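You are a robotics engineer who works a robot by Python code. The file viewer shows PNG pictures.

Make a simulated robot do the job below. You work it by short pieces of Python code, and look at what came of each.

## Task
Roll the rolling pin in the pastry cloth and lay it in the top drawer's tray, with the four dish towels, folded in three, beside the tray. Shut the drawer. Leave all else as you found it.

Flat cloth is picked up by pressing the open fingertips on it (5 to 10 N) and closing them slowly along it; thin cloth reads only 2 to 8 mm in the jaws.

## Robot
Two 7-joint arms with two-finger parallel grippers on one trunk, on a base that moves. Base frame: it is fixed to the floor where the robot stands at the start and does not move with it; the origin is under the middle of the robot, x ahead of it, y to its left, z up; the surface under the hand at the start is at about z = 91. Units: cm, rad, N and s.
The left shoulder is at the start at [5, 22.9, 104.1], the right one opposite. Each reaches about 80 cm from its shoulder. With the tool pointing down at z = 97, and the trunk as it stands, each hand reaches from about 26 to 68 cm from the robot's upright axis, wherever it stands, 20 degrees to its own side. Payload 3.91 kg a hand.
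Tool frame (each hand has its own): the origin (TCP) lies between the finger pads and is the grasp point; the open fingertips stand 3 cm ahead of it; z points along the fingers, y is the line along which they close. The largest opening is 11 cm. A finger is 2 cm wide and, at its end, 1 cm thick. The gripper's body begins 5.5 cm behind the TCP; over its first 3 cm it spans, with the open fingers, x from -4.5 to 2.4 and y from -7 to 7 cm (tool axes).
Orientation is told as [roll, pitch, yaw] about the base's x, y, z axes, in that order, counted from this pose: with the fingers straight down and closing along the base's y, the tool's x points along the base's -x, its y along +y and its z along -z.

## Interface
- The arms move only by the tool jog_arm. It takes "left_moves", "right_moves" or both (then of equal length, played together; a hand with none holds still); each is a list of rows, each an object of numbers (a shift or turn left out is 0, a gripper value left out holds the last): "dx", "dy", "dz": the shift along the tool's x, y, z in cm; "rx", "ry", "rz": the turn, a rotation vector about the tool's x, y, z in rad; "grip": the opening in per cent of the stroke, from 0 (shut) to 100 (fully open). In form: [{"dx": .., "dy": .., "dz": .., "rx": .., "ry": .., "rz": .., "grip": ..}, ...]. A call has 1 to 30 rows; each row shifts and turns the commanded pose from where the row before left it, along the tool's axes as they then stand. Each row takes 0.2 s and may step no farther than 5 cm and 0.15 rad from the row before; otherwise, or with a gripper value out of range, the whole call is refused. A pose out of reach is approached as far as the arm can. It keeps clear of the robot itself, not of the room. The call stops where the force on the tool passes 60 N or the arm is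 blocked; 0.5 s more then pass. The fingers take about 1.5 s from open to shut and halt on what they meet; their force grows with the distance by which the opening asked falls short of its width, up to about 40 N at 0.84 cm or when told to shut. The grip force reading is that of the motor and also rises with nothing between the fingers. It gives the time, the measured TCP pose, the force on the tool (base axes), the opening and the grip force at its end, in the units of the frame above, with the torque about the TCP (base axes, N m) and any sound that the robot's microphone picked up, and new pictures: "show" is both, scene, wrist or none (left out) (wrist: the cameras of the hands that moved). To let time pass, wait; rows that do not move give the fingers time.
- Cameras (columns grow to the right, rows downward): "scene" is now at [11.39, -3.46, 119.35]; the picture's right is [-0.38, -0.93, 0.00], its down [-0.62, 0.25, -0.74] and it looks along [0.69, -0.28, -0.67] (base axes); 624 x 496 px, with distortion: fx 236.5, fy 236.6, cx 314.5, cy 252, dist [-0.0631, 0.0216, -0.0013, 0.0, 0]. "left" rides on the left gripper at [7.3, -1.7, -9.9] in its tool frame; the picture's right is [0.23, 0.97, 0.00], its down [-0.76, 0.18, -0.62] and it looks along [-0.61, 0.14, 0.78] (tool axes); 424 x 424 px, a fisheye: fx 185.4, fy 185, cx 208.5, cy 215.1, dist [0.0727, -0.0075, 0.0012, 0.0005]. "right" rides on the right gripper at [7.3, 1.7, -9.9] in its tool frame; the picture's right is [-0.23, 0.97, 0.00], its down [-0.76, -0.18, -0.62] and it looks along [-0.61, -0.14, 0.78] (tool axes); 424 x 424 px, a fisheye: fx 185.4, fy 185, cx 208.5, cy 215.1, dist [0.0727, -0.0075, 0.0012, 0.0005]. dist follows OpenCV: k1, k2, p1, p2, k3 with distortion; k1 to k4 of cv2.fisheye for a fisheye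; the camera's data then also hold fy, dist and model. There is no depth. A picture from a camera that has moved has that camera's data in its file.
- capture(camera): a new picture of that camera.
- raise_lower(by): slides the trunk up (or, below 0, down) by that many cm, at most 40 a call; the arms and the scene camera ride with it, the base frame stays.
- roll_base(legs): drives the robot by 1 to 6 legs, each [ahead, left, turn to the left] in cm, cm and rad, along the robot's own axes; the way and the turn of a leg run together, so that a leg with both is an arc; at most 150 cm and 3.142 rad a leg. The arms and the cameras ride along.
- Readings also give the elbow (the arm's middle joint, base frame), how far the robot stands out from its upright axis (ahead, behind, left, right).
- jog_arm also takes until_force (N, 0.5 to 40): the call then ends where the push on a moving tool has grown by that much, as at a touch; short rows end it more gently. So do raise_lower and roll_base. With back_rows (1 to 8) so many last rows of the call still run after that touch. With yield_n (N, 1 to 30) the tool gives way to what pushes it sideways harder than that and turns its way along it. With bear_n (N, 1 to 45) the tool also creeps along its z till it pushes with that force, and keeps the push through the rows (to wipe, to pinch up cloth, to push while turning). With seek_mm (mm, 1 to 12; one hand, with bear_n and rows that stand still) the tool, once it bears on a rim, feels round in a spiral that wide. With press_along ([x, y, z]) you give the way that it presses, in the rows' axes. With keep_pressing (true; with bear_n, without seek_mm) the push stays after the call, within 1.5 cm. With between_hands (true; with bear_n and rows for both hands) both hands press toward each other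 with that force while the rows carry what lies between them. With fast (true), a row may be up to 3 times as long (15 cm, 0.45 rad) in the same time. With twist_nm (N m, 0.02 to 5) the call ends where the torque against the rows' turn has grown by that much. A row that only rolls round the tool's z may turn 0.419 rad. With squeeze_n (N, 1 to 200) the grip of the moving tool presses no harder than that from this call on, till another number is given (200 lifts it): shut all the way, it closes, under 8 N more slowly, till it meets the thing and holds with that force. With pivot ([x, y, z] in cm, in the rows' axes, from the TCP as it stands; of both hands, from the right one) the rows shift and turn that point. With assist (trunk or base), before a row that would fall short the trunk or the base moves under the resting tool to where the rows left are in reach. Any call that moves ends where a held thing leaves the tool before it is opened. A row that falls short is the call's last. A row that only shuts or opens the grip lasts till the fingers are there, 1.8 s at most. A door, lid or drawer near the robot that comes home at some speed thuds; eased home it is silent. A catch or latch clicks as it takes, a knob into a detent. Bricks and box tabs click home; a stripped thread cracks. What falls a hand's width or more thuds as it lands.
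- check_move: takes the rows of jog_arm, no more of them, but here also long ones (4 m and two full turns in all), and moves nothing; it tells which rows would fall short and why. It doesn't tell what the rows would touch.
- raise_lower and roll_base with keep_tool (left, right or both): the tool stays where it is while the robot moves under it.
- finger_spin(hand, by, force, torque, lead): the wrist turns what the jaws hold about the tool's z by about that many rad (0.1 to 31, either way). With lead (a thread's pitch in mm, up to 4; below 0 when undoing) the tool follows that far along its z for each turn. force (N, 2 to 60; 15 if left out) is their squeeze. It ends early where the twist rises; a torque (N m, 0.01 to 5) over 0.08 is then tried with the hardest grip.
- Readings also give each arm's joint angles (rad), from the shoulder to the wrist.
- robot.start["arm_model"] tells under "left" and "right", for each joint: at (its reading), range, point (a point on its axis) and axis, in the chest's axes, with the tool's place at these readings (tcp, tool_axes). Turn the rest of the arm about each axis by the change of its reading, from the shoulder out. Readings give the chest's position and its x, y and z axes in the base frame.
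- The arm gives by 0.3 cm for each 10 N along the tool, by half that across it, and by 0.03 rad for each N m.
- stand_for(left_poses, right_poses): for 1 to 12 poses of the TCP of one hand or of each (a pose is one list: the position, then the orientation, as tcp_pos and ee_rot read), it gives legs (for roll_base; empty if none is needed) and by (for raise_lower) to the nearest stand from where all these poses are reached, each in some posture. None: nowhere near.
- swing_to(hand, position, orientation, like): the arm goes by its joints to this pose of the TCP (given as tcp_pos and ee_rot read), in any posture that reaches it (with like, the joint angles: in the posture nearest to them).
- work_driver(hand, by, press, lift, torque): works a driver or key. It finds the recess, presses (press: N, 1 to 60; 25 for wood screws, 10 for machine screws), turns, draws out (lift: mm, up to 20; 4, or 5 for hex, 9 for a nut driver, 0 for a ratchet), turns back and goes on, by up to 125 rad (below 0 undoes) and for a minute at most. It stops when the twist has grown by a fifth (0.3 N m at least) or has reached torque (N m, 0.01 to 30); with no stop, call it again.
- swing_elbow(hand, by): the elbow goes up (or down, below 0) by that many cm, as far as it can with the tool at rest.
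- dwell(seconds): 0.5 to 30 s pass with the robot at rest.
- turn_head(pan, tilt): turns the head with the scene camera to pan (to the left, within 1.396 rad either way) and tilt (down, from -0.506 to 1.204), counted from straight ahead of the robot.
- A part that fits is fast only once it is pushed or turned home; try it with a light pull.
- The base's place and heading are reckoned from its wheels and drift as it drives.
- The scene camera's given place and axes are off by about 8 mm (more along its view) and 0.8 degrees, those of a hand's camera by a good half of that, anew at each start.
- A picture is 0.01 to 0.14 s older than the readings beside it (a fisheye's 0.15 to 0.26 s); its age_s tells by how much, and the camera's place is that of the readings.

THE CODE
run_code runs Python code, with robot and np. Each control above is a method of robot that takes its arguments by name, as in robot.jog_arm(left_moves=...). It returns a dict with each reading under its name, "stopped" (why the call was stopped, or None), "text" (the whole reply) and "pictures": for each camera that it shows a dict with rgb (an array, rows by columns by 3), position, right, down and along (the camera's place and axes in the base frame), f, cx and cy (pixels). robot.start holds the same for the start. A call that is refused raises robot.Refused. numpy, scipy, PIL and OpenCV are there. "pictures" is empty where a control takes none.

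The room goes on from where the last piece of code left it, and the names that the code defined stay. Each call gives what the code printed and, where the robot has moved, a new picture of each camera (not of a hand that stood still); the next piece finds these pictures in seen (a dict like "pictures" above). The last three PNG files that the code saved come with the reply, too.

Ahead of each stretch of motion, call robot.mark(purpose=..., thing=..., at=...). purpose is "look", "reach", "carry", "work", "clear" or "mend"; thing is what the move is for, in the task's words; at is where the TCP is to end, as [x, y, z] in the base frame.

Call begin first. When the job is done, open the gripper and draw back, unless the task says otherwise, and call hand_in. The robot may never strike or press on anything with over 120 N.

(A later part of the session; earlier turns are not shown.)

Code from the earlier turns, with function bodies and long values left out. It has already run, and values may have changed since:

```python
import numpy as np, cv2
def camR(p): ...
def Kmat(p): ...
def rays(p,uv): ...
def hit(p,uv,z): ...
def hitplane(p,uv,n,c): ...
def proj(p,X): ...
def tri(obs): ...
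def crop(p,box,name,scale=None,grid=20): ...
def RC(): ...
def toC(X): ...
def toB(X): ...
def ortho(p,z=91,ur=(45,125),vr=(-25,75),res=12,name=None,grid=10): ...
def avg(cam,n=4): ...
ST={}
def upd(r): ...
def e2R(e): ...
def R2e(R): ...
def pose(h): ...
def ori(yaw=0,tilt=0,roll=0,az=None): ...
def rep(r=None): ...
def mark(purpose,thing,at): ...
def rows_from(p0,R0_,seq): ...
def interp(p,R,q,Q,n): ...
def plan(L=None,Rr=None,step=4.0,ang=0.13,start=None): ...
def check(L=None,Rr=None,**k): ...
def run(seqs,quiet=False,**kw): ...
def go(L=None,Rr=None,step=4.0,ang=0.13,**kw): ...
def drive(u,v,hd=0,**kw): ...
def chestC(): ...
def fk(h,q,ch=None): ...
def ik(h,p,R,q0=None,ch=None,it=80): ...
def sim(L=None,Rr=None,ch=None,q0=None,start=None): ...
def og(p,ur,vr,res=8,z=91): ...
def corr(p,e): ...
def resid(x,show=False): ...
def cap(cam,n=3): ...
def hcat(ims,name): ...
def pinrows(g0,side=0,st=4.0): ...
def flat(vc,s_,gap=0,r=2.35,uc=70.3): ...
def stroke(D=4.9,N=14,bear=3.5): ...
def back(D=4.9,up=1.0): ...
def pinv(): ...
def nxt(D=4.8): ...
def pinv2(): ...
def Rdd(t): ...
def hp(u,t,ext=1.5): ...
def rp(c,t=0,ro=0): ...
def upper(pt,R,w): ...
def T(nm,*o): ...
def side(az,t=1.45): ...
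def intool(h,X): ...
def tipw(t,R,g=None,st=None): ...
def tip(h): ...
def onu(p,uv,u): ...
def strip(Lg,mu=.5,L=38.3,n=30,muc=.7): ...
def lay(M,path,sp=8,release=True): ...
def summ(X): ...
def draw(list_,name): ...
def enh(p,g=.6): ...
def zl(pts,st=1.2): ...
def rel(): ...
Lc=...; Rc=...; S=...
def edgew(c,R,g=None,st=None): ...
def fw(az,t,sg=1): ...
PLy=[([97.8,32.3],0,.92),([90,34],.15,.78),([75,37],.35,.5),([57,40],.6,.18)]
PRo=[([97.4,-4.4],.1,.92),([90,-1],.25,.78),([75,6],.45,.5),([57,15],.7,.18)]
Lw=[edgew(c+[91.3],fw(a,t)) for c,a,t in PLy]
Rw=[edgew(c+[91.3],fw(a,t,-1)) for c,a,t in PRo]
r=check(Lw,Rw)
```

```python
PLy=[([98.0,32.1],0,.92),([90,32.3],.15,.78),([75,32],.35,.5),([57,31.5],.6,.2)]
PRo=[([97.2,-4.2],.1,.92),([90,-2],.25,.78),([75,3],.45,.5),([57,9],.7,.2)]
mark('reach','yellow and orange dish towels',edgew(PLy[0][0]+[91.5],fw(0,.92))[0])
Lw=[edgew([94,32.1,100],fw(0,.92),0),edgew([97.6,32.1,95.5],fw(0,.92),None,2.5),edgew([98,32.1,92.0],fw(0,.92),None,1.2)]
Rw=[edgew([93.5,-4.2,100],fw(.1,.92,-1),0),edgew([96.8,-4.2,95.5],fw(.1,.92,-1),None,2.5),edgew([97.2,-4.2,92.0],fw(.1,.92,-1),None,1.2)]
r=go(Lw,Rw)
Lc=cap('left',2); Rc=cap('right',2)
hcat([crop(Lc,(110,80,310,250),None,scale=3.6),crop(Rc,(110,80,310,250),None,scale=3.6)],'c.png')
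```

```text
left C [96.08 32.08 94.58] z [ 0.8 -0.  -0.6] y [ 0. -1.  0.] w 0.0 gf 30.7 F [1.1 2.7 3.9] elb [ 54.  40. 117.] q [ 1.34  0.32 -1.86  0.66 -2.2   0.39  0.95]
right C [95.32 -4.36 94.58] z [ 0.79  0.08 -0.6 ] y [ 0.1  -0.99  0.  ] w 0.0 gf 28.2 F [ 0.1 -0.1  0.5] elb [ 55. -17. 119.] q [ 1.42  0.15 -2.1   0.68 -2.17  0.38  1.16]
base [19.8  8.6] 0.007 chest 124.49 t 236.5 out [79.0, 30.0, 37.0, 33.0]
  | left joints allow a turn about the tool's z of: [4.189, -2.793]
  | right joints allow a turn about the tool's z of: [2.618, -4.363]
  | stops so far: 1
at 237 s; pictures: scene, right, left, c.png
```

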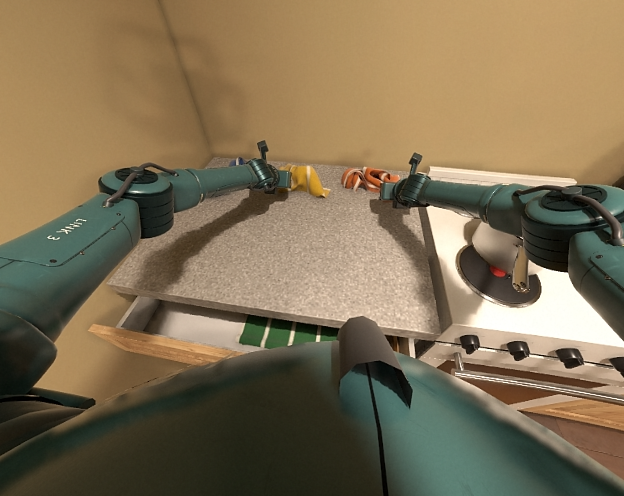

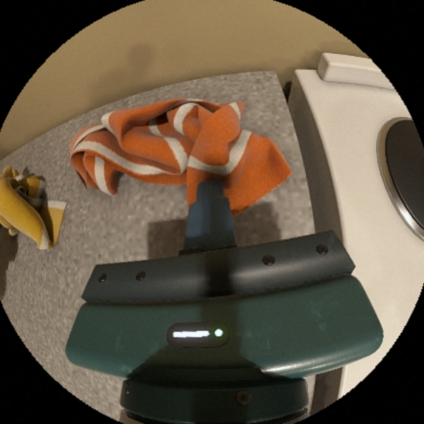

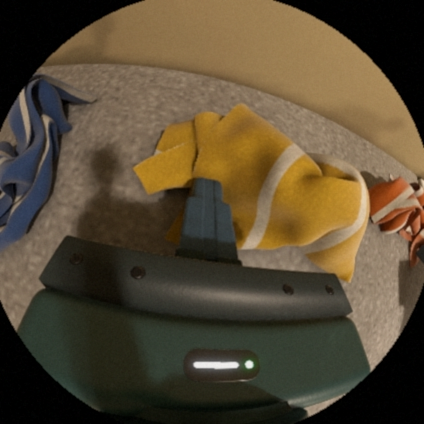

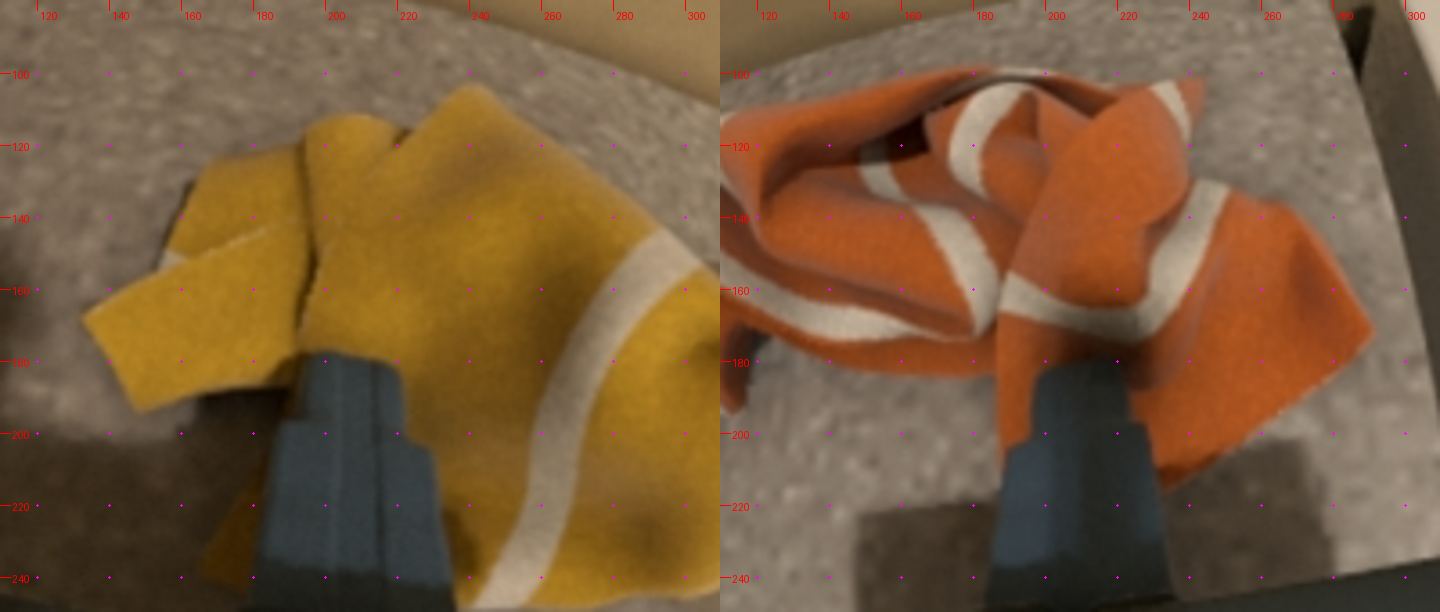

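```python
print('yellow corner',toC(hit(Lc,[(166,235)],91.3)).round(1))
def edgep(h):
    p,R=pose(h); return p+3*R[:,2]-.9*R[:,0]
def dragseg(i,bear,step=1.0,pre=0):
    cl,al,tl=PLy[i]; cr,ar,tr=PRo[i]; tm=(PLy[i-1][2]+tl)/2
    zl_,zr_=edgep('left')[2],edgep('right')[2]
    seqs=plan([edgew(cl+[zl_],fw(al,tl),None,step)],[edgew(cr+[zr_],fw(ar,tr,-1),None,step)],ang=.1)
    pa=fw(0,tm).T@np.array([0,0,-1.])
    r=run(seqs,bear_n=bear,press_along=[float(x) for x in pa]); print(edgep('left').round(2),edgep('right').round(2)); return r
pa=fw(0,.92).T@np.array([0,0,-1.])
mark('carry','yellow and orange dish towels',edgew([57,31.5,91.3],fw(.6,.2))[0])
r=upd(robot.jog_arm(left_moves=[dict(dx=0.)]*7,right_moves=[dict(dx=0.)]*7,bear_n=8,press_along=[float(x) for x in pa]))
print(edgep('left').round(2),edgep('right').round(2),toC(ST['left_wrist_force']).round(1),toC(ST['right_wrist_force']).round(1))
r=dragseg(1,8,.8)
Lc=cap('left',2); Rc=cap('right',2)
hcat([crop(Lc,(110,80,310,250),None,scale=3.6),crop(Rc,(110,80,310,250),None,scale=3.6)],'c.png')
```

```text
yellow corner [[94.3 34.5 91.3]]
[97.87 32.07 91.46] [97.25 -4.21 91.58] [1.2 2.7 5.1] [-1.1 -0.5  7.6]
left C [88.65 32.18 94.17] z [ 0.69  0.11 -0.71] y [ 0.15 -0.99 -0.01] w 0.0 gf 30.4 F [1.5 2.  6.8] elb [ 52.  45. 119.] q [ 1.39  0.51 -1.83  1.15 -2.39  0.77  1.28]
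right C [88.62 -2.3  94.33] z [ 0.68  0.17 -0.71] y [ 0.24 -0.97 -0.01] w 0.0 gf 28.9 F [ 1.7 -0.6  6.9] elb [ 55. -22. 122.] q [ 1.52  0.32 -2.1   1.1  -2.16  0.48  1.13]
base [19.8  8.6] 0.007 chest 124.48 t 241.1 out [72.0, 30.0, 43.0, 38.0]
  | left joints allow a turn about the tool's z of: [4.712, -2.269]
  | right joints allow a turn about the tool's z of: [2.793, -4.363]
  | stops so far: 1
[90.1  32.41 91.4 ] [90.06 -1.93 91.57]
at 241 s; pictures: scene, right, left, c.png
```

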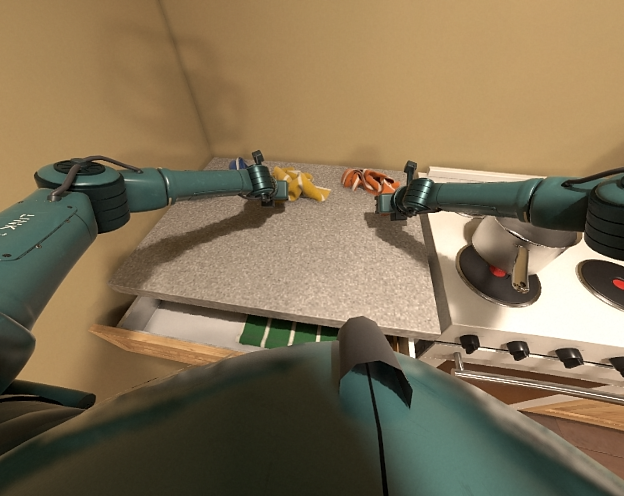

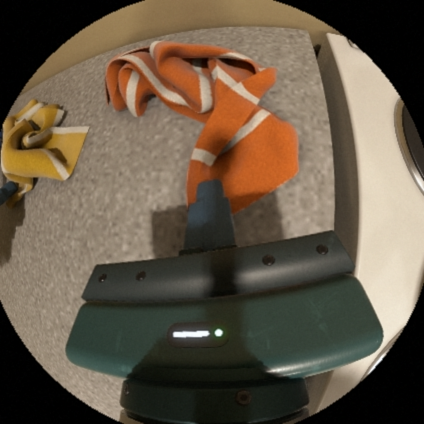

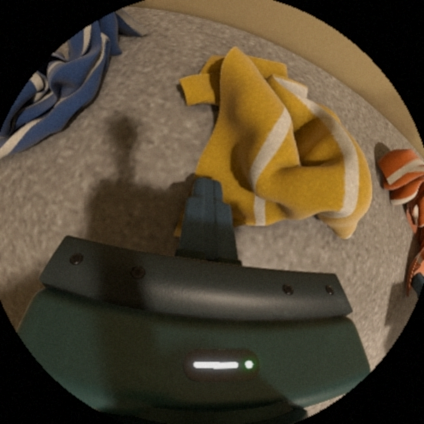

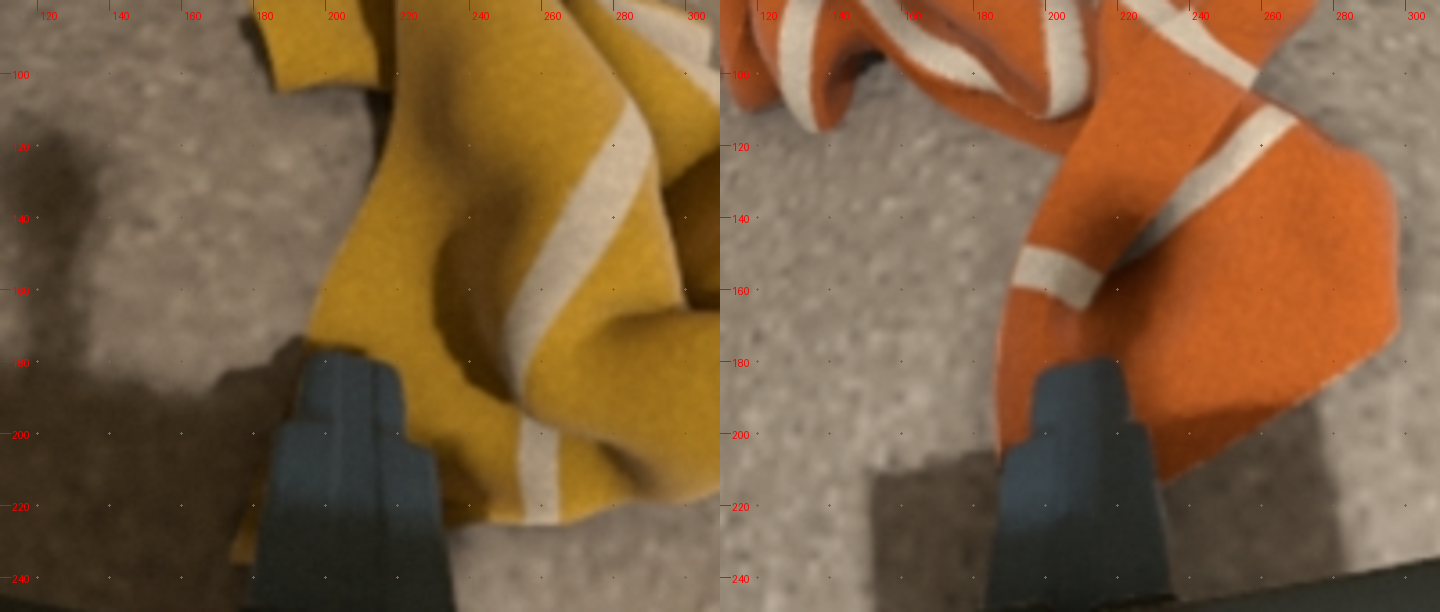

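```python
r=dragseg(2,7.5,1.2)
if not r['stopped']: r=dragseg(3,6.5,1.2)
S=cap('scene',2); ortho(S,z=91.3,ur=(45,115),vr=(-20,70),res=12,name='o.png')
```

```text
left C [74.39 31.71 94.42] z [ 0.45  0.16 -0.88] y [ 0.34 -0.94  0.  ] w 0.0 gf 30.8 F [0.9 1.  4.4] elb [ 49.  51. 120.] q [ 1.41  0.74 -1.78  1.7  -2.26  1.2   1.52]
right C [74.36  2.65 94.52] z [ 0.43  0.21 -0.88] y [ 0.44 -0.9   0.  ] w 0.0 gf 28.8 F [ 1.4 -0.5  4.8] elb [ 54. -25. 126.] q [ 1.65  0.41 -2.11  1.61 -2.    0.74  1.02]
base [19.8  8.6] 0.007 chest 124.48 t 244.4 out [58.0, 30.0, 49.0, 41.0]
  | left joints allow a turn about the tool's z of: [4.712, -2.094]
  | right joints allow a turn about the tool's z of: [2.793, -4.189]
  | stops so far: 1
[75.   31.93 91.36] [74.94  2.93 91.46]
left C [57.36 31.7  94.43] z [ 0.16  0.11 -0.98] y [ 0.56 -0.83  0.  ] w 0.0 gf 30.9 F [0.4 0.8 3.3] elb [ 43.  57. 120.] q [ 1.32  0.99 -1.71  2.18 -2.08  1.42  1.87]
right C [57.18  9.21 94.44] z [ 0.14  0.13 -0.98] y [ 0.64 -0.77 -0.  ] w 0.0 gf 28.4 F [0.8 0.6 4.4] elb [ 55. -20. 126.] q [ 1.66  0.26 -2.05  1.94 -1.84  1.01  1.07]
base [19.8  8.6] 0.007 chest 124.51 t 248.3 out [44.0, 30.0, 54.0, 35.0]
  | left joints allow a turn about the tool's z of: [5.061, -1.222]
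  | right joints allow a turn about the tool's z of: [2.793, -4.014]
  | stops so far: 1
[57.11 31.52 91.31] [56.94  9.03 91.32]
at 248 s; pictures: scene, right, left, o.png
```

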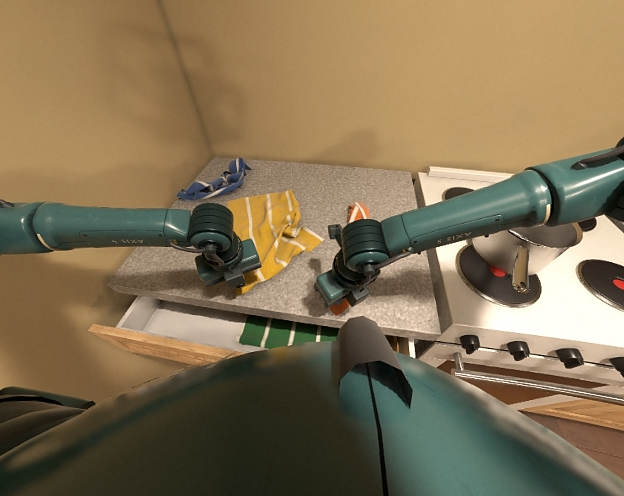

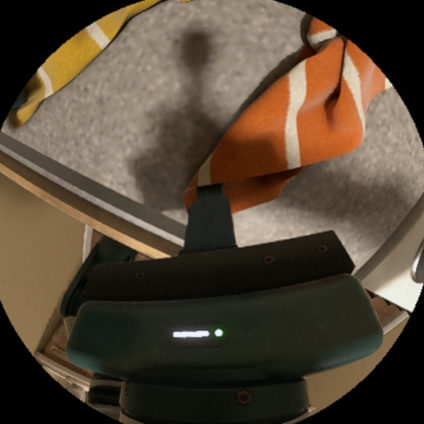

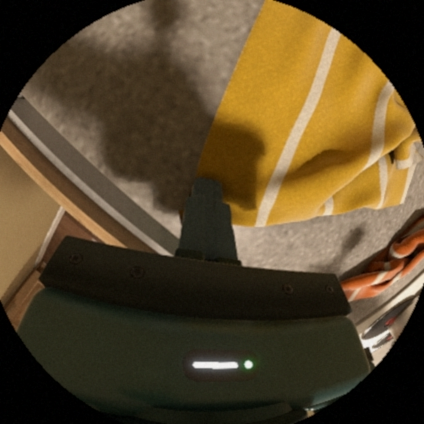

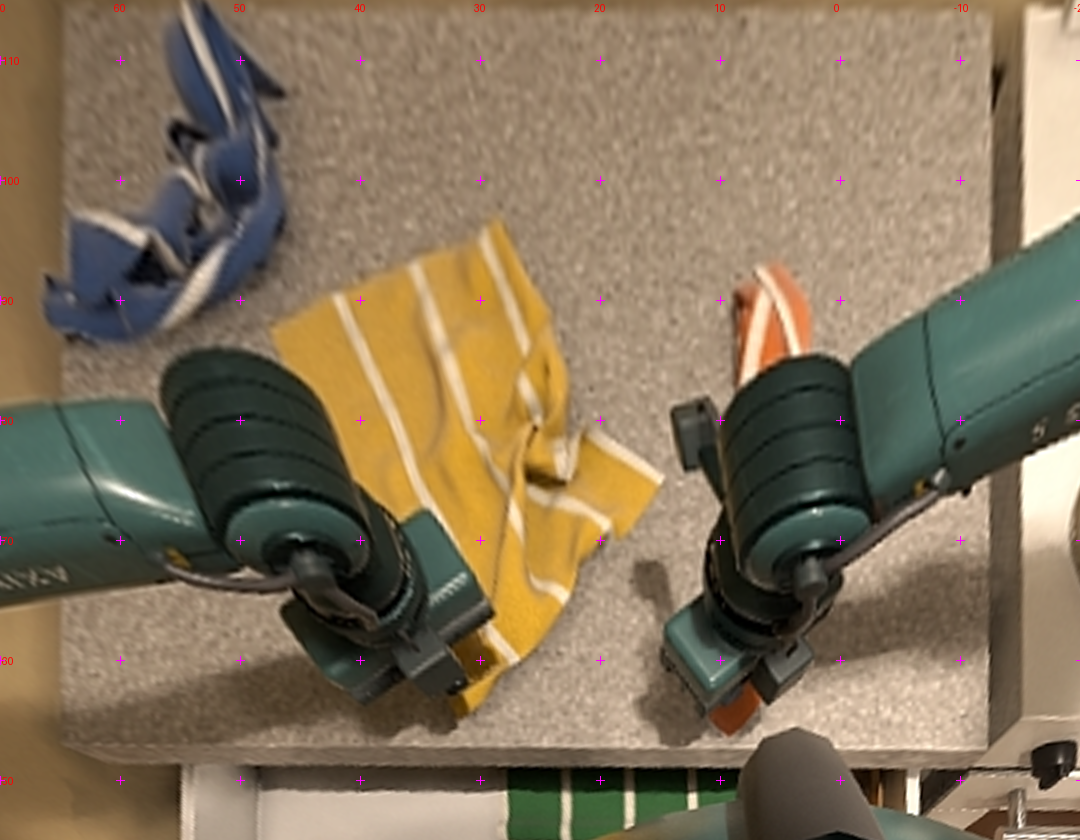

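```python
pl,Rl=pose('left'); pr,Rr2=pose('right')
mark('reach','blue dish towel',[83,49,101])
Lw=[(pl+[.5,0,4],None,None,2),([70,36,102],fw(.45,.5),45),([83,49,101],fw(.3,.7),None)]
Rw=[(pr+[0,0,4],None,None,2),([60,6,103],ori(-2.0,tilt=.1,az=0),None),([62,3,106],ori(-np.pi/2,tilt=.1,az=0),None)]
sim(Lw,Rw)
r=go(Lw,Rw)
Lc=cap('left',4); S=cap('scene',4); Rc=cap('right',3)
crop(enh(Lc,.7),(60,0,340,230),'l.png',grid=10); hcat([ortho(S,z=91.3,ur=(48,100),vr=(-5,50),res=14,grid=5),ortho(Lc,z=92.5,ur=(80,115),vr=(40,68),res=21,grid=5)],'o.png')
```

```text
l [58. 32. 98.] err 0.0 0.00 q [ 1.4   1.   -1.65  2.21 -1.97  1.49  1.84] elb [ 43.  57. 121.] wr [ 55.  30. 117.] maxv 57
l [ 70.  36. 102.] err 0.0 0.00 q [ 1.48  0.96 -1.66  1.96 -2.18  1.4   1.53] elb [ 44.  56. 123.] wr [ 62.  32. 119.] maxv 57
l [ 83.  49. 101.] err 0.0 0.00 q [ 1.44  0.96 -1.66  1.4  -2.2   0.9   1.01] elb [ 44.  56. 122.] wr [ 71.  45. 116.] maxv 57
r [57.  9. 98.] err 0.0 0.00 q [ 1.74  0.28 -1.99  1.98 -1.74  1.06  1.04] elb [ 55. -21. 129.] wr [ 54.   7. 117.] maxv -21
r [ 60.   6. 103.] err 0.0 0.00 q [ 1.86  0.32 -1.96  1.9  -1.5   1.2   0.39] elb [ 54. -22. 132.] wr [ 58.   6. 122.] maxv -22
r [ 62.   3. 106.] err 0.0 0.00 q [ 1.9   0.42 -1.93  1.89 -1.45  1.26 -0.16] elb [ 53. -25. 133.] wr [ 60.   3. 125.] maxv -25
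left C [ 82.82  48.94 100.82] z [ 0.62  0.2  -0.76] y [ 0.3  -0.95 -0.  ] w 4.9 gf 0.0 F [0.6 1.7 3.2] elb [ 44.  56. 122.] q [ 1.44  0.97 -1.66  1.41 -2.22  0.9   1.02]
right C [ 61.97   3.02 105.77] z [ 0.1 -0.  -1. ] y [ 1.  -0.   0.1] w 0.0 gf 28.7 F [ 0.5 -0.1  0.3] elb [ 53. -25. 133.] q [ 1.88  0.42 -1.92  1.89 -1.46  1.27 -0.15]
base [19.8  8.6] 0.007 chest 124.48 t 251.8 out [66.0, 30.0, 53.0, 40.0]
  | left joints allow a turn about the tool's z of: [4.189, -2.094]
  | right joints allow a turn about the tool's z of: [3.142, -2.793]
  | stops so far: 1
at 252 s; pictures: scene, right, left, l.png, o.png
```

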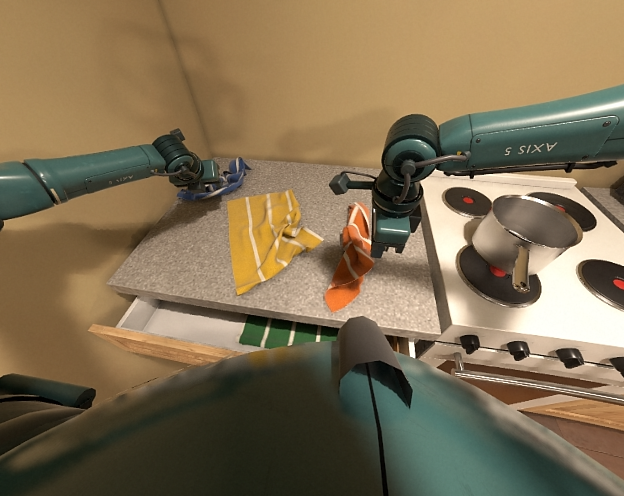

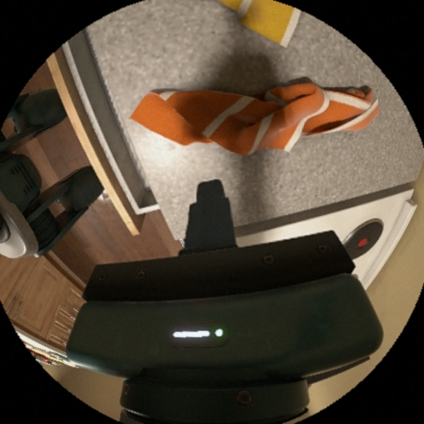

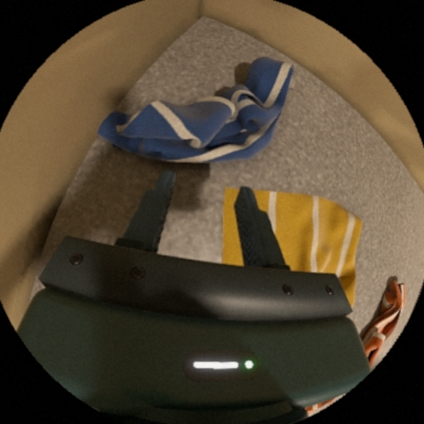

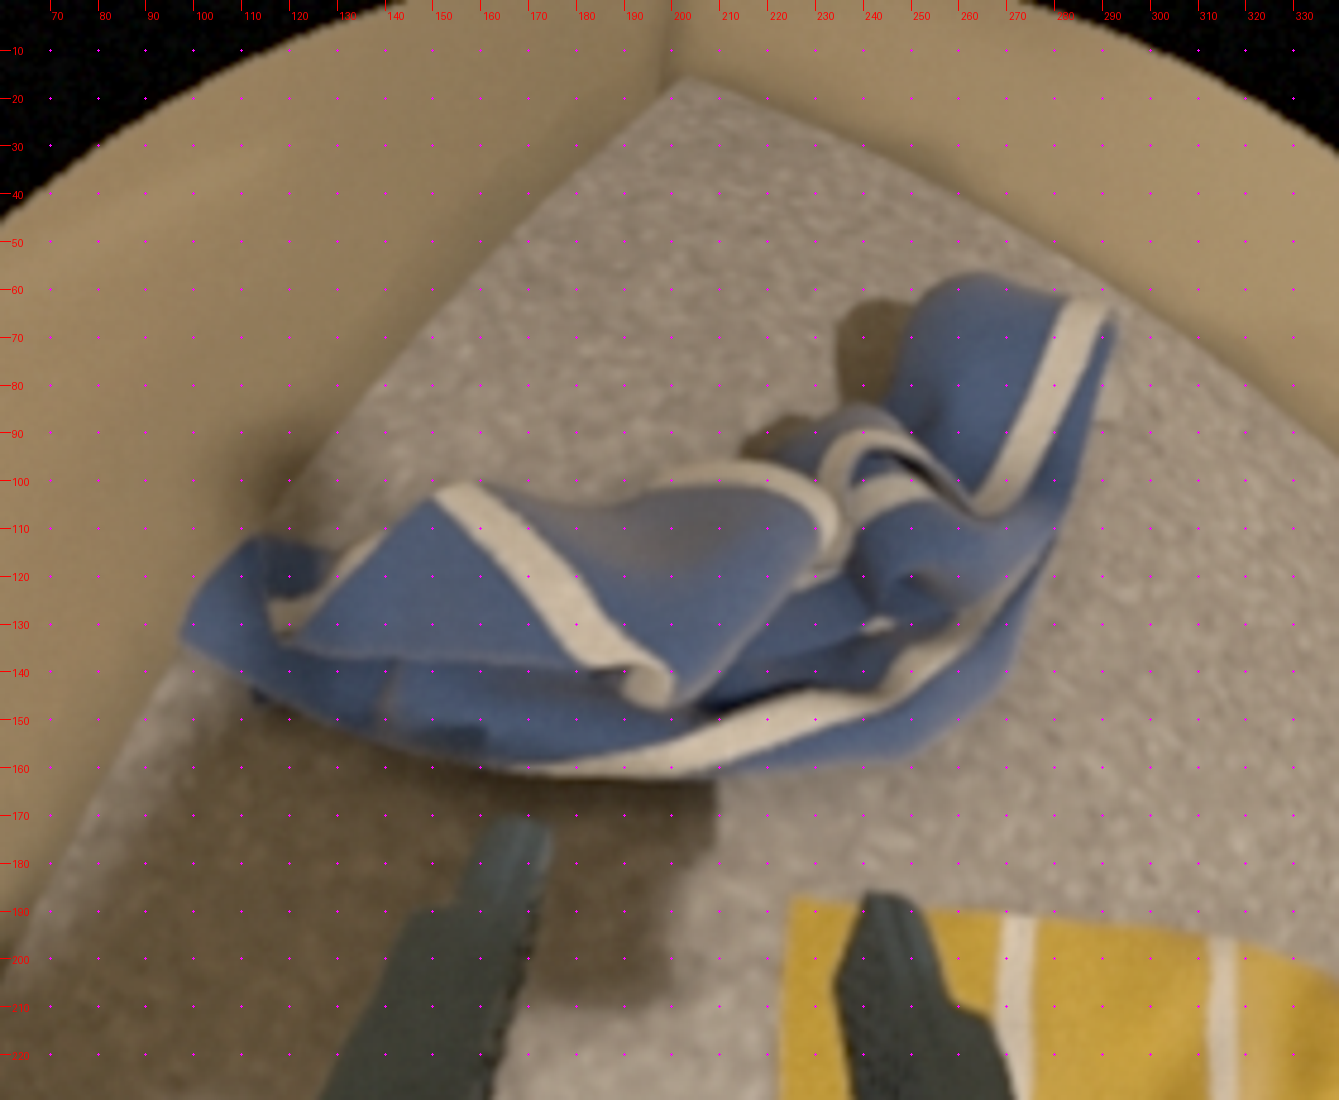

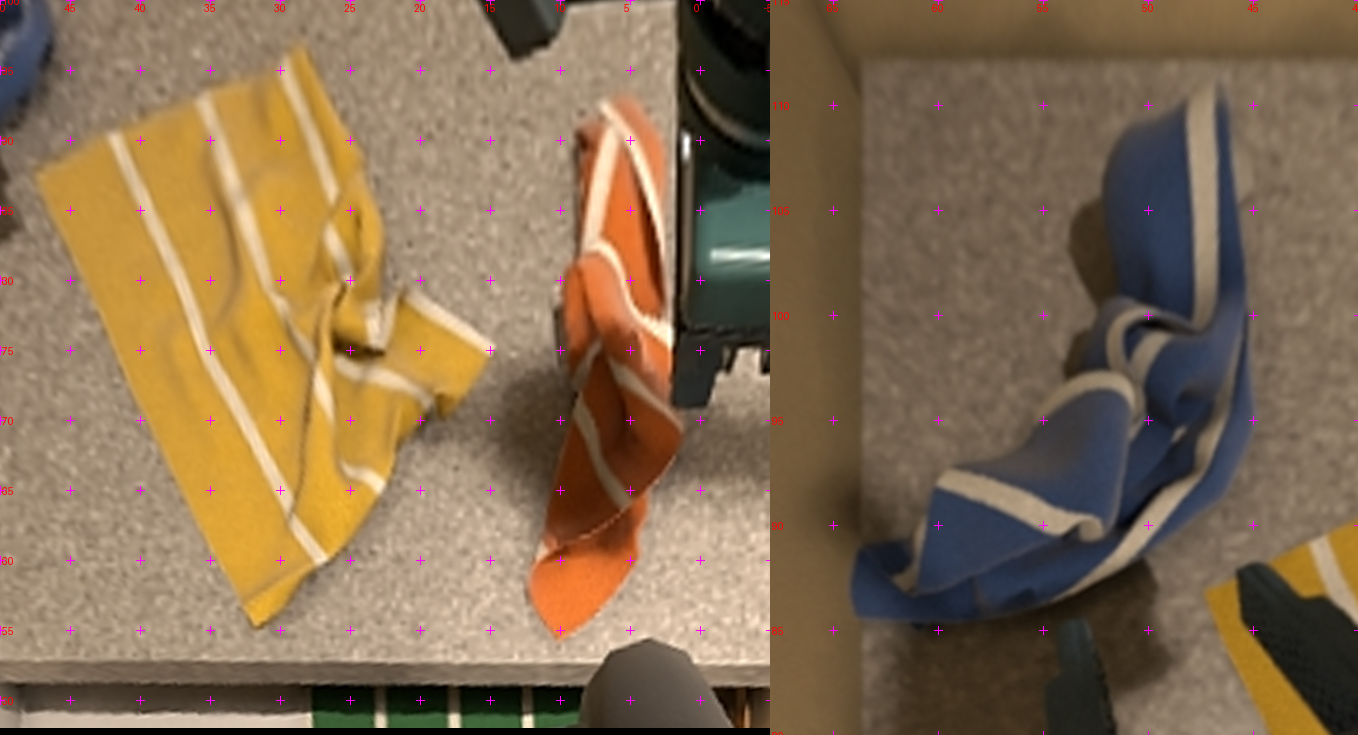

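```python
Rb=fw(.12,.78)
W=[edgew([89.5,52.6,98],Rb,50),edgew([91.3,52.8,92.6],Rb,None,1.2)]
sim(L=W)
mark('reach','blue dish towel',W[-1][0])
r=go(L=W[:1],quiet=True); r=go(L=W[1:],until_force=6)
r=go(L=[(None,None,0)],squeeze_n=200)
```

```text
l [ 88.  52. 101.] err 0.0 0.00 q [ 1.41  0.88 -1.66  1.08 -1.95  0.62  0.55] elb [ 46.  55. 121.] wr [ 75.  51. 114.] maxv 55
l [90. 53. 95.] err 0.0 0.00 q [ 1.31  0.75 -1.65  0.84 -1.85  0.5   0.42] elb [ 48.  52. 118.] wr [ 77.  51. 109.] maxv 52
left C [89.83 52.55 95.32] z [ 0.7   0.08 -0.71] y [ 0.12 -0.99  0.  ] w 5.51 gf 0.0 F [0.7 2.1 3.8] elb [ 48.  52. 118.] q [ 1.29  0.75 -1.61  0.84 -1.87  0.52  0.41]
right C [ 61.97   3.02 105.78] z [ 0.1 -0.  -1. ] y [ 1.  -0.   0.1] w 0.0 gf 28.6 F [ 0.4 -0.4  0.4] elb [ 53. -25. 133.] q [ 1.88  0.42 -1.92  1.89 -1.46  1.27 -0.15]
base [19.8  8.6] 0.007 chest 124.49 t 255.5 out [73.0, 30.0, 49.0, 40.0]
  | left joints allow a turn about the tool's z of: [3.491, -2.618]
  | stops so far: 1
left C [89.79 52.59 95.29] z [ 0.7   0.08 -0.71] y [ 0.12 -0.99  0.  ] w 0.3 gf 40.3 F [0.6 2.3 4.4] elb [ 48.  52. 118.] q [ 1.29  0.76 -1.61  0.84 -1.87  0.51  0.42]
right C [ 61.97   3.02 105.78] z [ 0.1 -0.  -1. ] y [ 1.  -0.   0.1] w 0.0 gf 28.9 F [ 0.4 -0.2  0.4] elb [ 53. -25. 133.] q [ 1.88  0.42 -1.92  1.89 -1.46  1.27 -0.15]
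base [19.8  8.6] 0.007 chest 124.49 t 257.2 out [73.0, 30.0, 49.0, 40.0]
  | left joints allow a turn about the tool's z of: [3.491, -2.618]
  | stops so far: 1
at 257 s; pictures: scene, left
```

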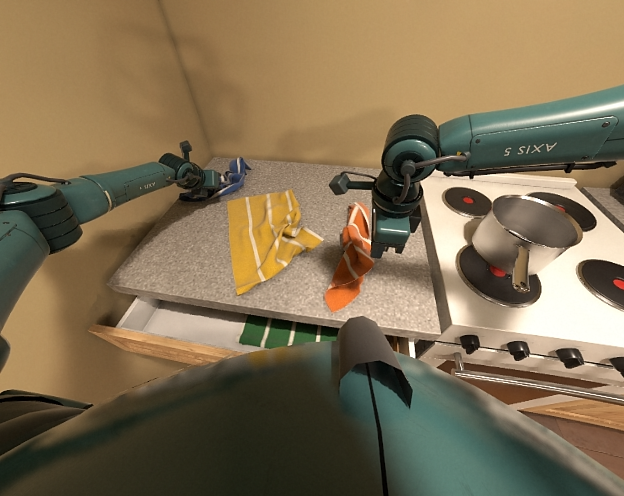

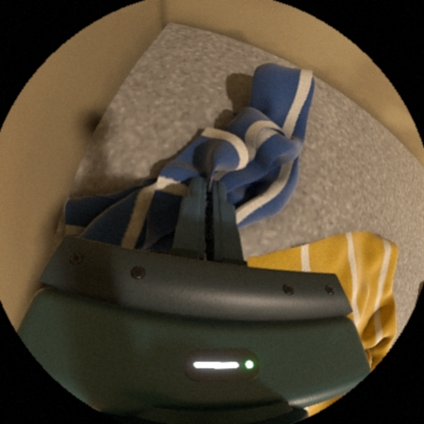

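```python
W=[([89,51,112],fw(.15,.8),None),([86,47,127],fw(.2,.85),None),([80,40,136],fw(.15,.8),None)]
sim(L=W); r=check(L=W)
if 'every row' in r['text']:
    mark('carry','blue dish towel',W[-1][0])
    r=go(L=W,step=3)
    r=upd(robot.dwell(seconds=1))
    S=cap('scene',1); crop(S,(130,0,340,260),'c.png')
```

```text
l [ 89.  51. 112.] err 0.0 0.00 q [ 1.6   0.88 -1.6   1.14 -1.94  0.85  0.55] elb [ 46.  55. 125.] wr [ 76.  49. 125.] maxv 55
l [ 86.  47. 127.] err 0.0 0.00 q [ 1.86  0.88 -1.55  1.3  -1.96  1.17  0.67] elb [ 45.  54. 131.] wr [ 72.  44. 140.] maxv 55
l [ 80.  40. 136.] err 0.0 0.00 q [ 2.05  0.82 -1.48  1.42 -1.85  1.46  0.72] elb [ 45.  53. 135.] wr [ 67.  38. 149.] maxv 54
every row is in reach
left C [ 80.22  39.94 136.  ] z [ 0.71  0.11 -0.7 ] y [ 0.15 -0.99 -0.  ] w 0.3 gf 40.1 F [1.1 2.3 2.9] elb [ 45.  53. 135.] q [ 2.06  0.81 -1.51  1.41 -1.84  1.45  0.73]
right C [ 61.99   3.03 105.77] z [ 0.1 -0.  -1. ] y [ 1.  -0.   0.1] w 0.0 gf 28.2 F [ 0.3 -0.3  0.3] elb [ 53. -25. 133.] q [ 1.88  0.42 -1.92  1.89 -1.46  1.27 -0.15]
base [19.8  8.6] 0.007 chest 124.5 t 261.2 out [63.0, 30.0, 50.0, 40.0]
  | left joints allow a turn about the tool's z of: [3.665, -2.269]
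  | stops so far: 1
at 263 s; pictures: scene, left, c.png
```

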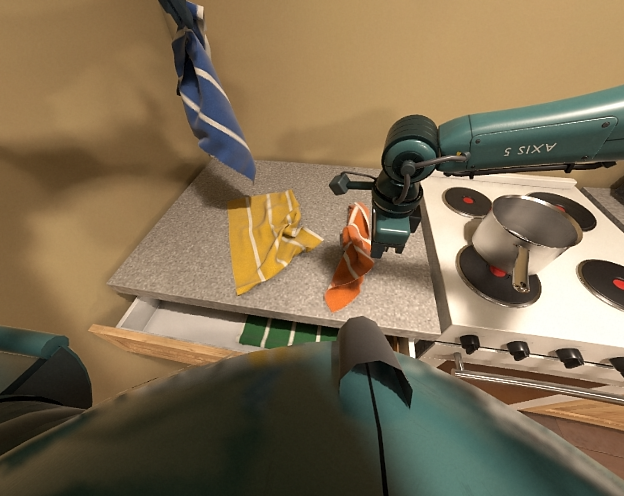

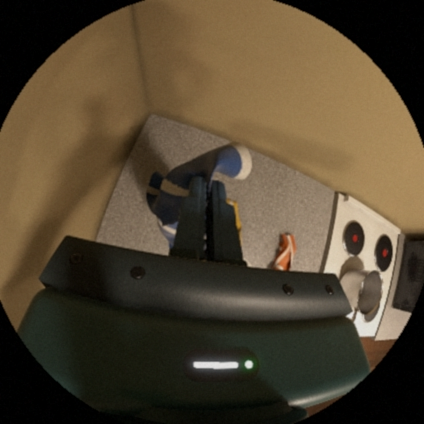

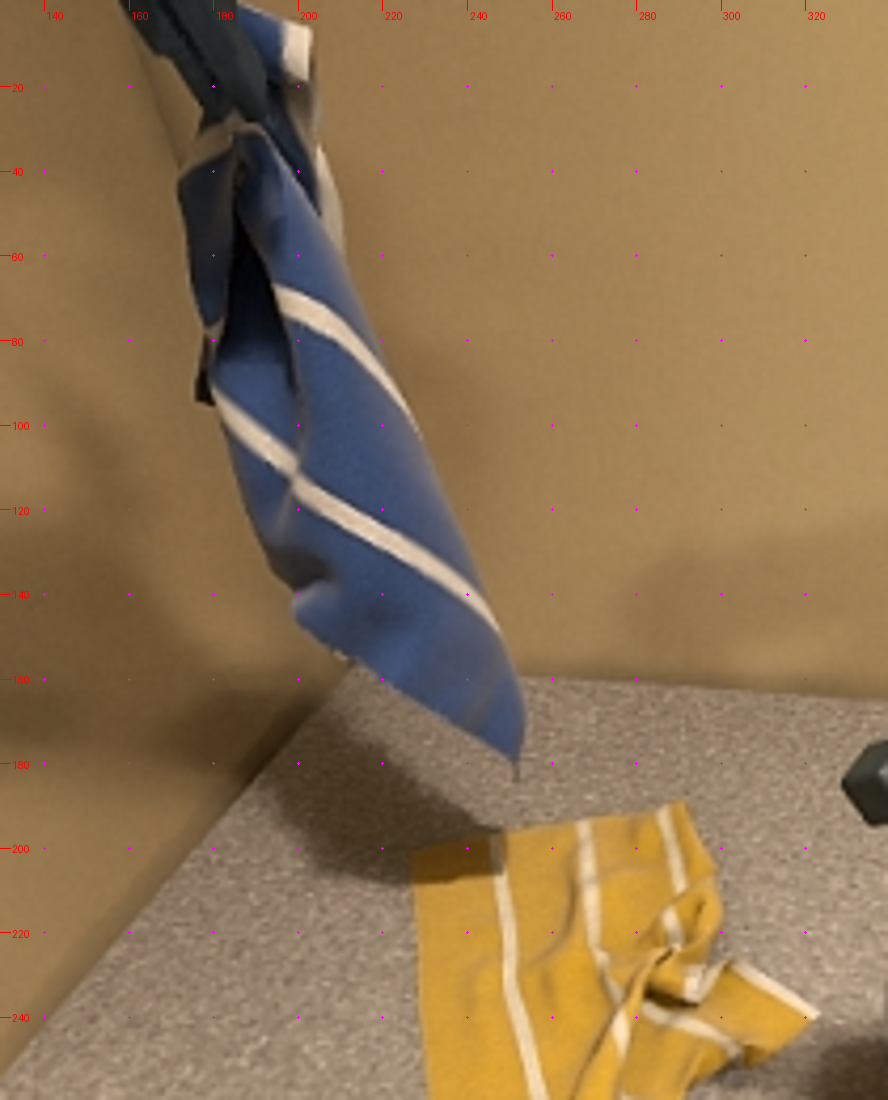

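```python
def Rr_h(t): return ori(-np.pi/2,tilt=t,az=0)
def hpr(u,t,v=21.5): return (np.array([u,v,80.0])-Rr_h(t)[:,2]*1.5,Rr_h(t),None)
for st in([-20,7],[-21,10]):
    ch=(np.array(st+[124.5]),np.eye(3)); print(st)
    sim(Rr=[([25,5,105],Rr_h(.1),None),([33,21.5,92],Rr_h(.4),None),hpr(37.8,.4),hpr(25,.3),hpr(15,.25),hpr(9,.22)],ch=ch)
```

```text
[-20, 7]
r [ 25.   5. 105.] err 0.0 0.00 q [ 1.84  0.28 -1.91  1.69 -1.44  1.27 -0.21] elb [ 14. -23. 132.] wr [ 23.   5. 124.] maxv -23
r [33. 22. 92.] err 0.0 0.00 q [ 1.48 -0.36 -2.07  0.85 -1.75  1.05 -0.2 ] elb [ 13.  -3. 121.] wr [ 26.  21. 110.] maxv -3
r [37. 22. 81.] err 3.3 0.05 q [ 1.01 -0.36 -1.46  0.48 -2.47  0.98 -0.5 ] elb [  9.  -3. 110.] wr [28. 18. 99.] maxv -3
r [25. 22. 81.] err 0.5 0.01 q [ 0.96 -0.27 -1.6   0.93 -2.44  1.26 -0.21] elb [  9.  -6. 108.] wr [ 19.  21. 100.] maxv -3
r [15. 22. 81.] err 0.0 0.00 q [ 0.88 -0.19 -1.67  1.28 -2.49  1.44  0.02] elb [  8.  -8. 105.] wr [ 10.  22. 100.] maxv -8
r [ 9. 22. 81.] err 0.0 0.00 q [ 0.82 -0.18 -1.72  1.42 -2.52  1.52  0.14] elb [  7.  -8. 104.] wr [  5.  21. 100.] maxv -8
[-21, 10]
r [ 25.   5. 105.] err 0.0 0.00 q [ 1.84  0.36 -1.92  1.71 -1.45  1.27 -0.27] elb [ 13. -22. 132.] wr [ 23.   5. 124.] maxv -22
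r [33. 22. 92.] err 0.0 0.00 q [ 1.5  -0.26 -2.07  0.95 -1.77  1.03 -0.18] elb [ 13.  -3. 121.] wr [ 26.  22. 110.] maxv -3
r [37. 22. 81.] err 1.7 0.04 q [ 1.05 -0.36 -1.57  0.42 -2.32  0.93 -0.55] elb [  9.  -0. 111.] wr [28. 20. 99.] maxv -0
r [25. 22. 81.] err 0.0 0.00 q [ 1.   -0.17 -1.64  1.03 -2.39  1.25 -0.2 ] elb [  9.  -6. 108.] wr [ 19.  22. 100.] maxv -2
r [15. 22. 81.] err 0.0 0.00 q [ 0.93 -0.1  -1.7   1.38 -2.45  1.41  0.04] elb [  8.  -8. 106.] wr [ 10.  22. 100.] maxv -8
r [ 9. 22. 81.] err 0.0 0.00 q [ 0.87 -0.09 -1.74  1.52 -2.48  1.5   0.16] elb [  7.  -8. 104.] wr [  5.  21. 100.] maxv -8
at 263 s; pictures: none, as the robot has not moved
```

```python
mark('carry','blue dish towel',[47,35,136])
r=drive(-14,4.5,0)
S=cap('scene',2); Rc=cap('right',3)
hcat([ortho(S,z=86.5,ur=(30,60),vr=(-16,20),res=19,grid=5),ortho(Rc,z=86.5,ur=(30,60),vr=(-16,20),res=19,grid=5)],'o.png')
print(toC(hit(S,[(403,222),(166,200)],91.1)).round(1))
```

```text
left C [ 46.01  35.6  136.  ] z [ 0.71  0.11 -0.7 ] y [ 0.15 -0.99 -0.  ] w 0.3 gf 40.7 F [0.9 2.2 3.2] elb [ 11.  49. 135.] q [ 2.06  0.81 -1.51  1.41 -1.84  1.45  0.73]
right C [ 27.45  -1.16 105.79] z [ 0.1 -0.  -1. ] y [ 1.   -0.01  0.1 ] w 0.0 gf 28.6 F [ 0.6 -0.3  0.1] elb [ 18. -29. 133.] q [ 1.88  0.42 -1.92  1.89 -1.46  1.27 -0.15]
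base [-14.7   4.9] -0.005 chest 124.51 t 265.8 out [63.0, 30.0, 50.0, 40.0]
  | stops so far: 1
[[ 51.1 -11.8  91.1]
 [ 51.5  64.1  91.1]]
at 267 s; pictures: scene, right, left, o.png
```

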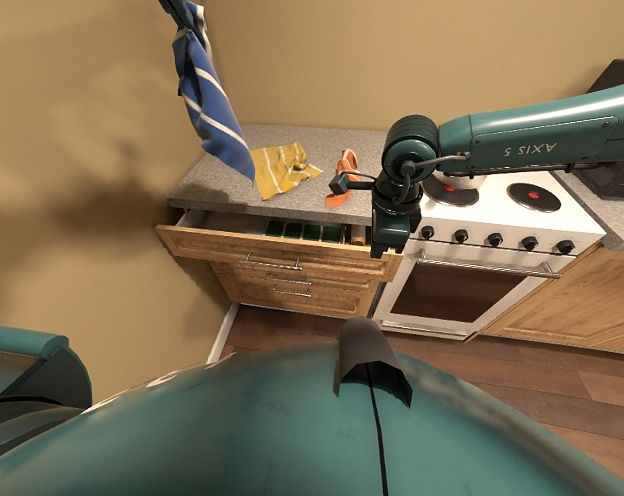

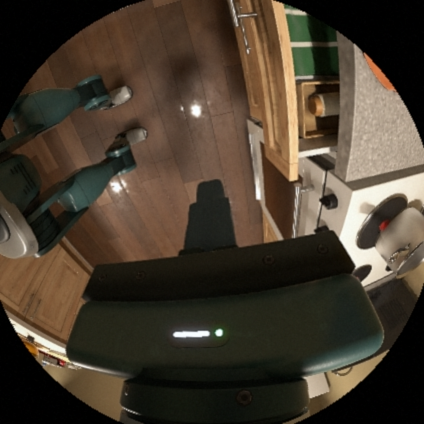

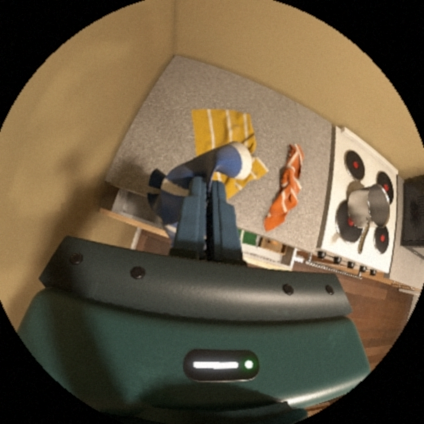

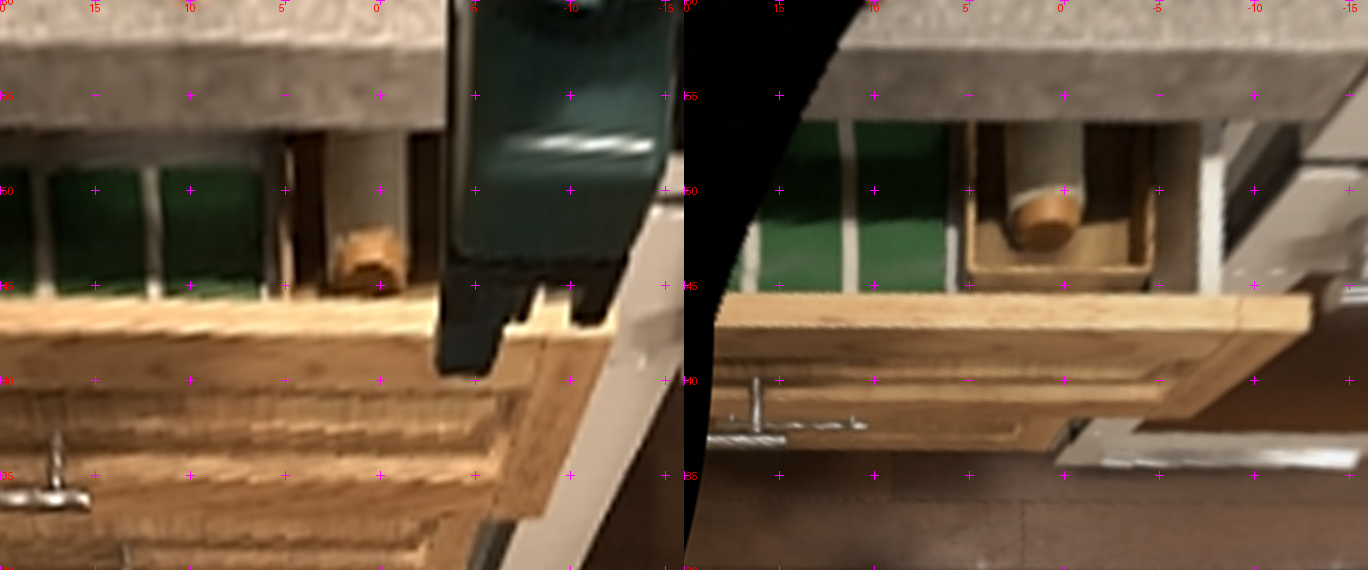

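```python
Rk=Rr_h(.18)
W=[tipw([44,1.5,95],Rk),tipw([47.9,1.5,89],Rk,None,3),tipw([48.2,1.5,82.9],Rk,None,2)]
W2=[tipw([46,1.5,82.9],Rk,None,.6),tipw([26,1.5,82.9],Rk,None,1.8),tipw([24.5,1.5,82.9],Rk,None,.8)]
W3=[tipw([18,1.5,82.9],Rk,None,.5)]
sim(Rr=W+W2+W3); r=check(Rr=W+W2+W3)
if 'every row' in r['text']:
    mark('reach','top drawer',W[-1][0]); r=go(Rr=W,quiet=True)
    mark('work','top drawer',W3[-1][0]); r=go(Rr=W2)
    if not r['stopped']: r=go(Rr=W3,until_force=10)
```

```text
r [43.  2. 98.] err 0.0 0.00 q [ 1.62  0.13 -1.95  1.12 -1.51  1.16 -0.58] elb [ 21. -20. 125.] wr [ 40.   1. 117.] maxv -20
r [47.  2. 92.] err 0.0 0.00 q [ 1.45 -0.02 -1.95  0.71 -1.49  1.1  -0.81] elb [ 21. -16. 120.] wr [ 44.   1. 111.] maxv -16
r [48.  2. 86.] err 0.0 0.00 q [ 1.29 -0.15 -1.94  0.39 -1.48  1.04 -0.97] elb [ 19. -12. 115.] wr [ 44.   1. 105.] maxv -12
r [45.  2. 86.] err 0.0 0.00 q [ 1.35 -0.03 -1.99  0.7  -1.53  1.01 -0.77] elb [ 20. -15. 117.] wr [ 42.   1. 105.] maxv -15
r [25.  2. 86.] err 0.0 0.00 q [ 1.54  0.2  -2.2   1.75 -1.96  0.97  0.16] elb [ 21. -23. 122.] wr [ 22.   1. 105.] maxv -20
r [24.  2. 86.] err 0.0 0.00 q [ 1.54  0.21 -2.21  1.8  -2.    0.98  0.22] elb [ 21. -23. 122.] wr [ 21.   1. 105.] maxv -23
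r [17.  2. 86.] err 0.0 0.00 q [ 1.52  0.18 -2.24  1.99 -2.13  1.06  0.46] elb [ 21. -22. 122.] wr [ 14.   2. 105.] maxv -22
Traceback (most recent call last):
  File "code80", line 6, in <module>
    sim(Rr=W+W2+W3); r=check(Rr=W+W2+W3)
                       ~~~~~^^^^^^^^^^^^
Refused: the rows must be a list of 1 to 30 entries
at 267 s; pictures: none, as the robot has not moved
```

```python
def check(L=None,Rr=None,**k):
    f=lambda W:[(w[:3] if w else None) for w in W] if W else None
    seqs=plan(f(L),f(Rr),step=300,ang=3)
    r=robot.check_move(**{h+'_moves':rows_from(*pose(h),sq) for h,sq in seqs.items()})
    print(r['text']); return r
r=check(Rr=W+W2+W3)
if 'every row' in r['text']:
    mark('reach','top drawer',W[-1][0]); r=go(Rr=W,quiet=True)
    mark('work','top drawer',W3[-1][0]); r=go(Rr=W2)
    if not r['stopped']: r=go(Rr=W3,until_force=10)
```

```text
every row is in reach
left C [ 45.98  35.67 135.97] z [ 0.71  0.11 -0.7 ] y [ 0.15 -0.99  0.  ] w 0.3 gf 40.1 F [0.7 2.1 3.3] elb [ 11.  49. 135.] q [ 2.06  0.81 -1.51  1.41 -1.84  1.45  0.73]
right C [24.2   1.53 85.83] z [ 0.19  0.01 -0.98] y [0.98 0.   0.19] w 0.0 gf 27.9 F [5.4 4.3 0.9] elb [ 21. -23. 122.] q [ 1.51  0.22 -2.18  1.8  -2.03  1.    0.22]
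base [-14.8   4.9] -0.005 chest 124.54 t 276.3 out [63.0, 30.0, 50.0, 34.0]
  | right joints allow a turn about the tool's z of: [3.665, -3.316]
  | stops so far: 1
left C [ 45.98  35.66 135.97] z [ 0.71  0.11 -0.7 ] y [ 0.15 -0.99 -0.  ] w 0.3 gf 39.8 F [0.8 2.3 3.2] elb [ 11.  49. 135.] q [ 2.06  0.81 -1.51  1.41 -1.84  1.45  0.73]
right C [17.5   1.48 85.86] z [ 0.18 -0.   -0.98] y [ 0.98 -0.    0.18] w 0.0 gf 28.2 F [ 5.4  2.9 -1.1] elb [ 21. -23. 121.] q [ 1.49  0.21 -2.21  1.99 -2.14  1.09  0.44]
base [-14.8   4.9] -0.005 chest 124.49 t 279.7 out [64.0, 30.0, 50.0, 34.0]
  | right joints allow a turn about the tool's z of: [3.491, -3.665]
  | stops so far: 1
at 280 s; pictures: scene, right
```

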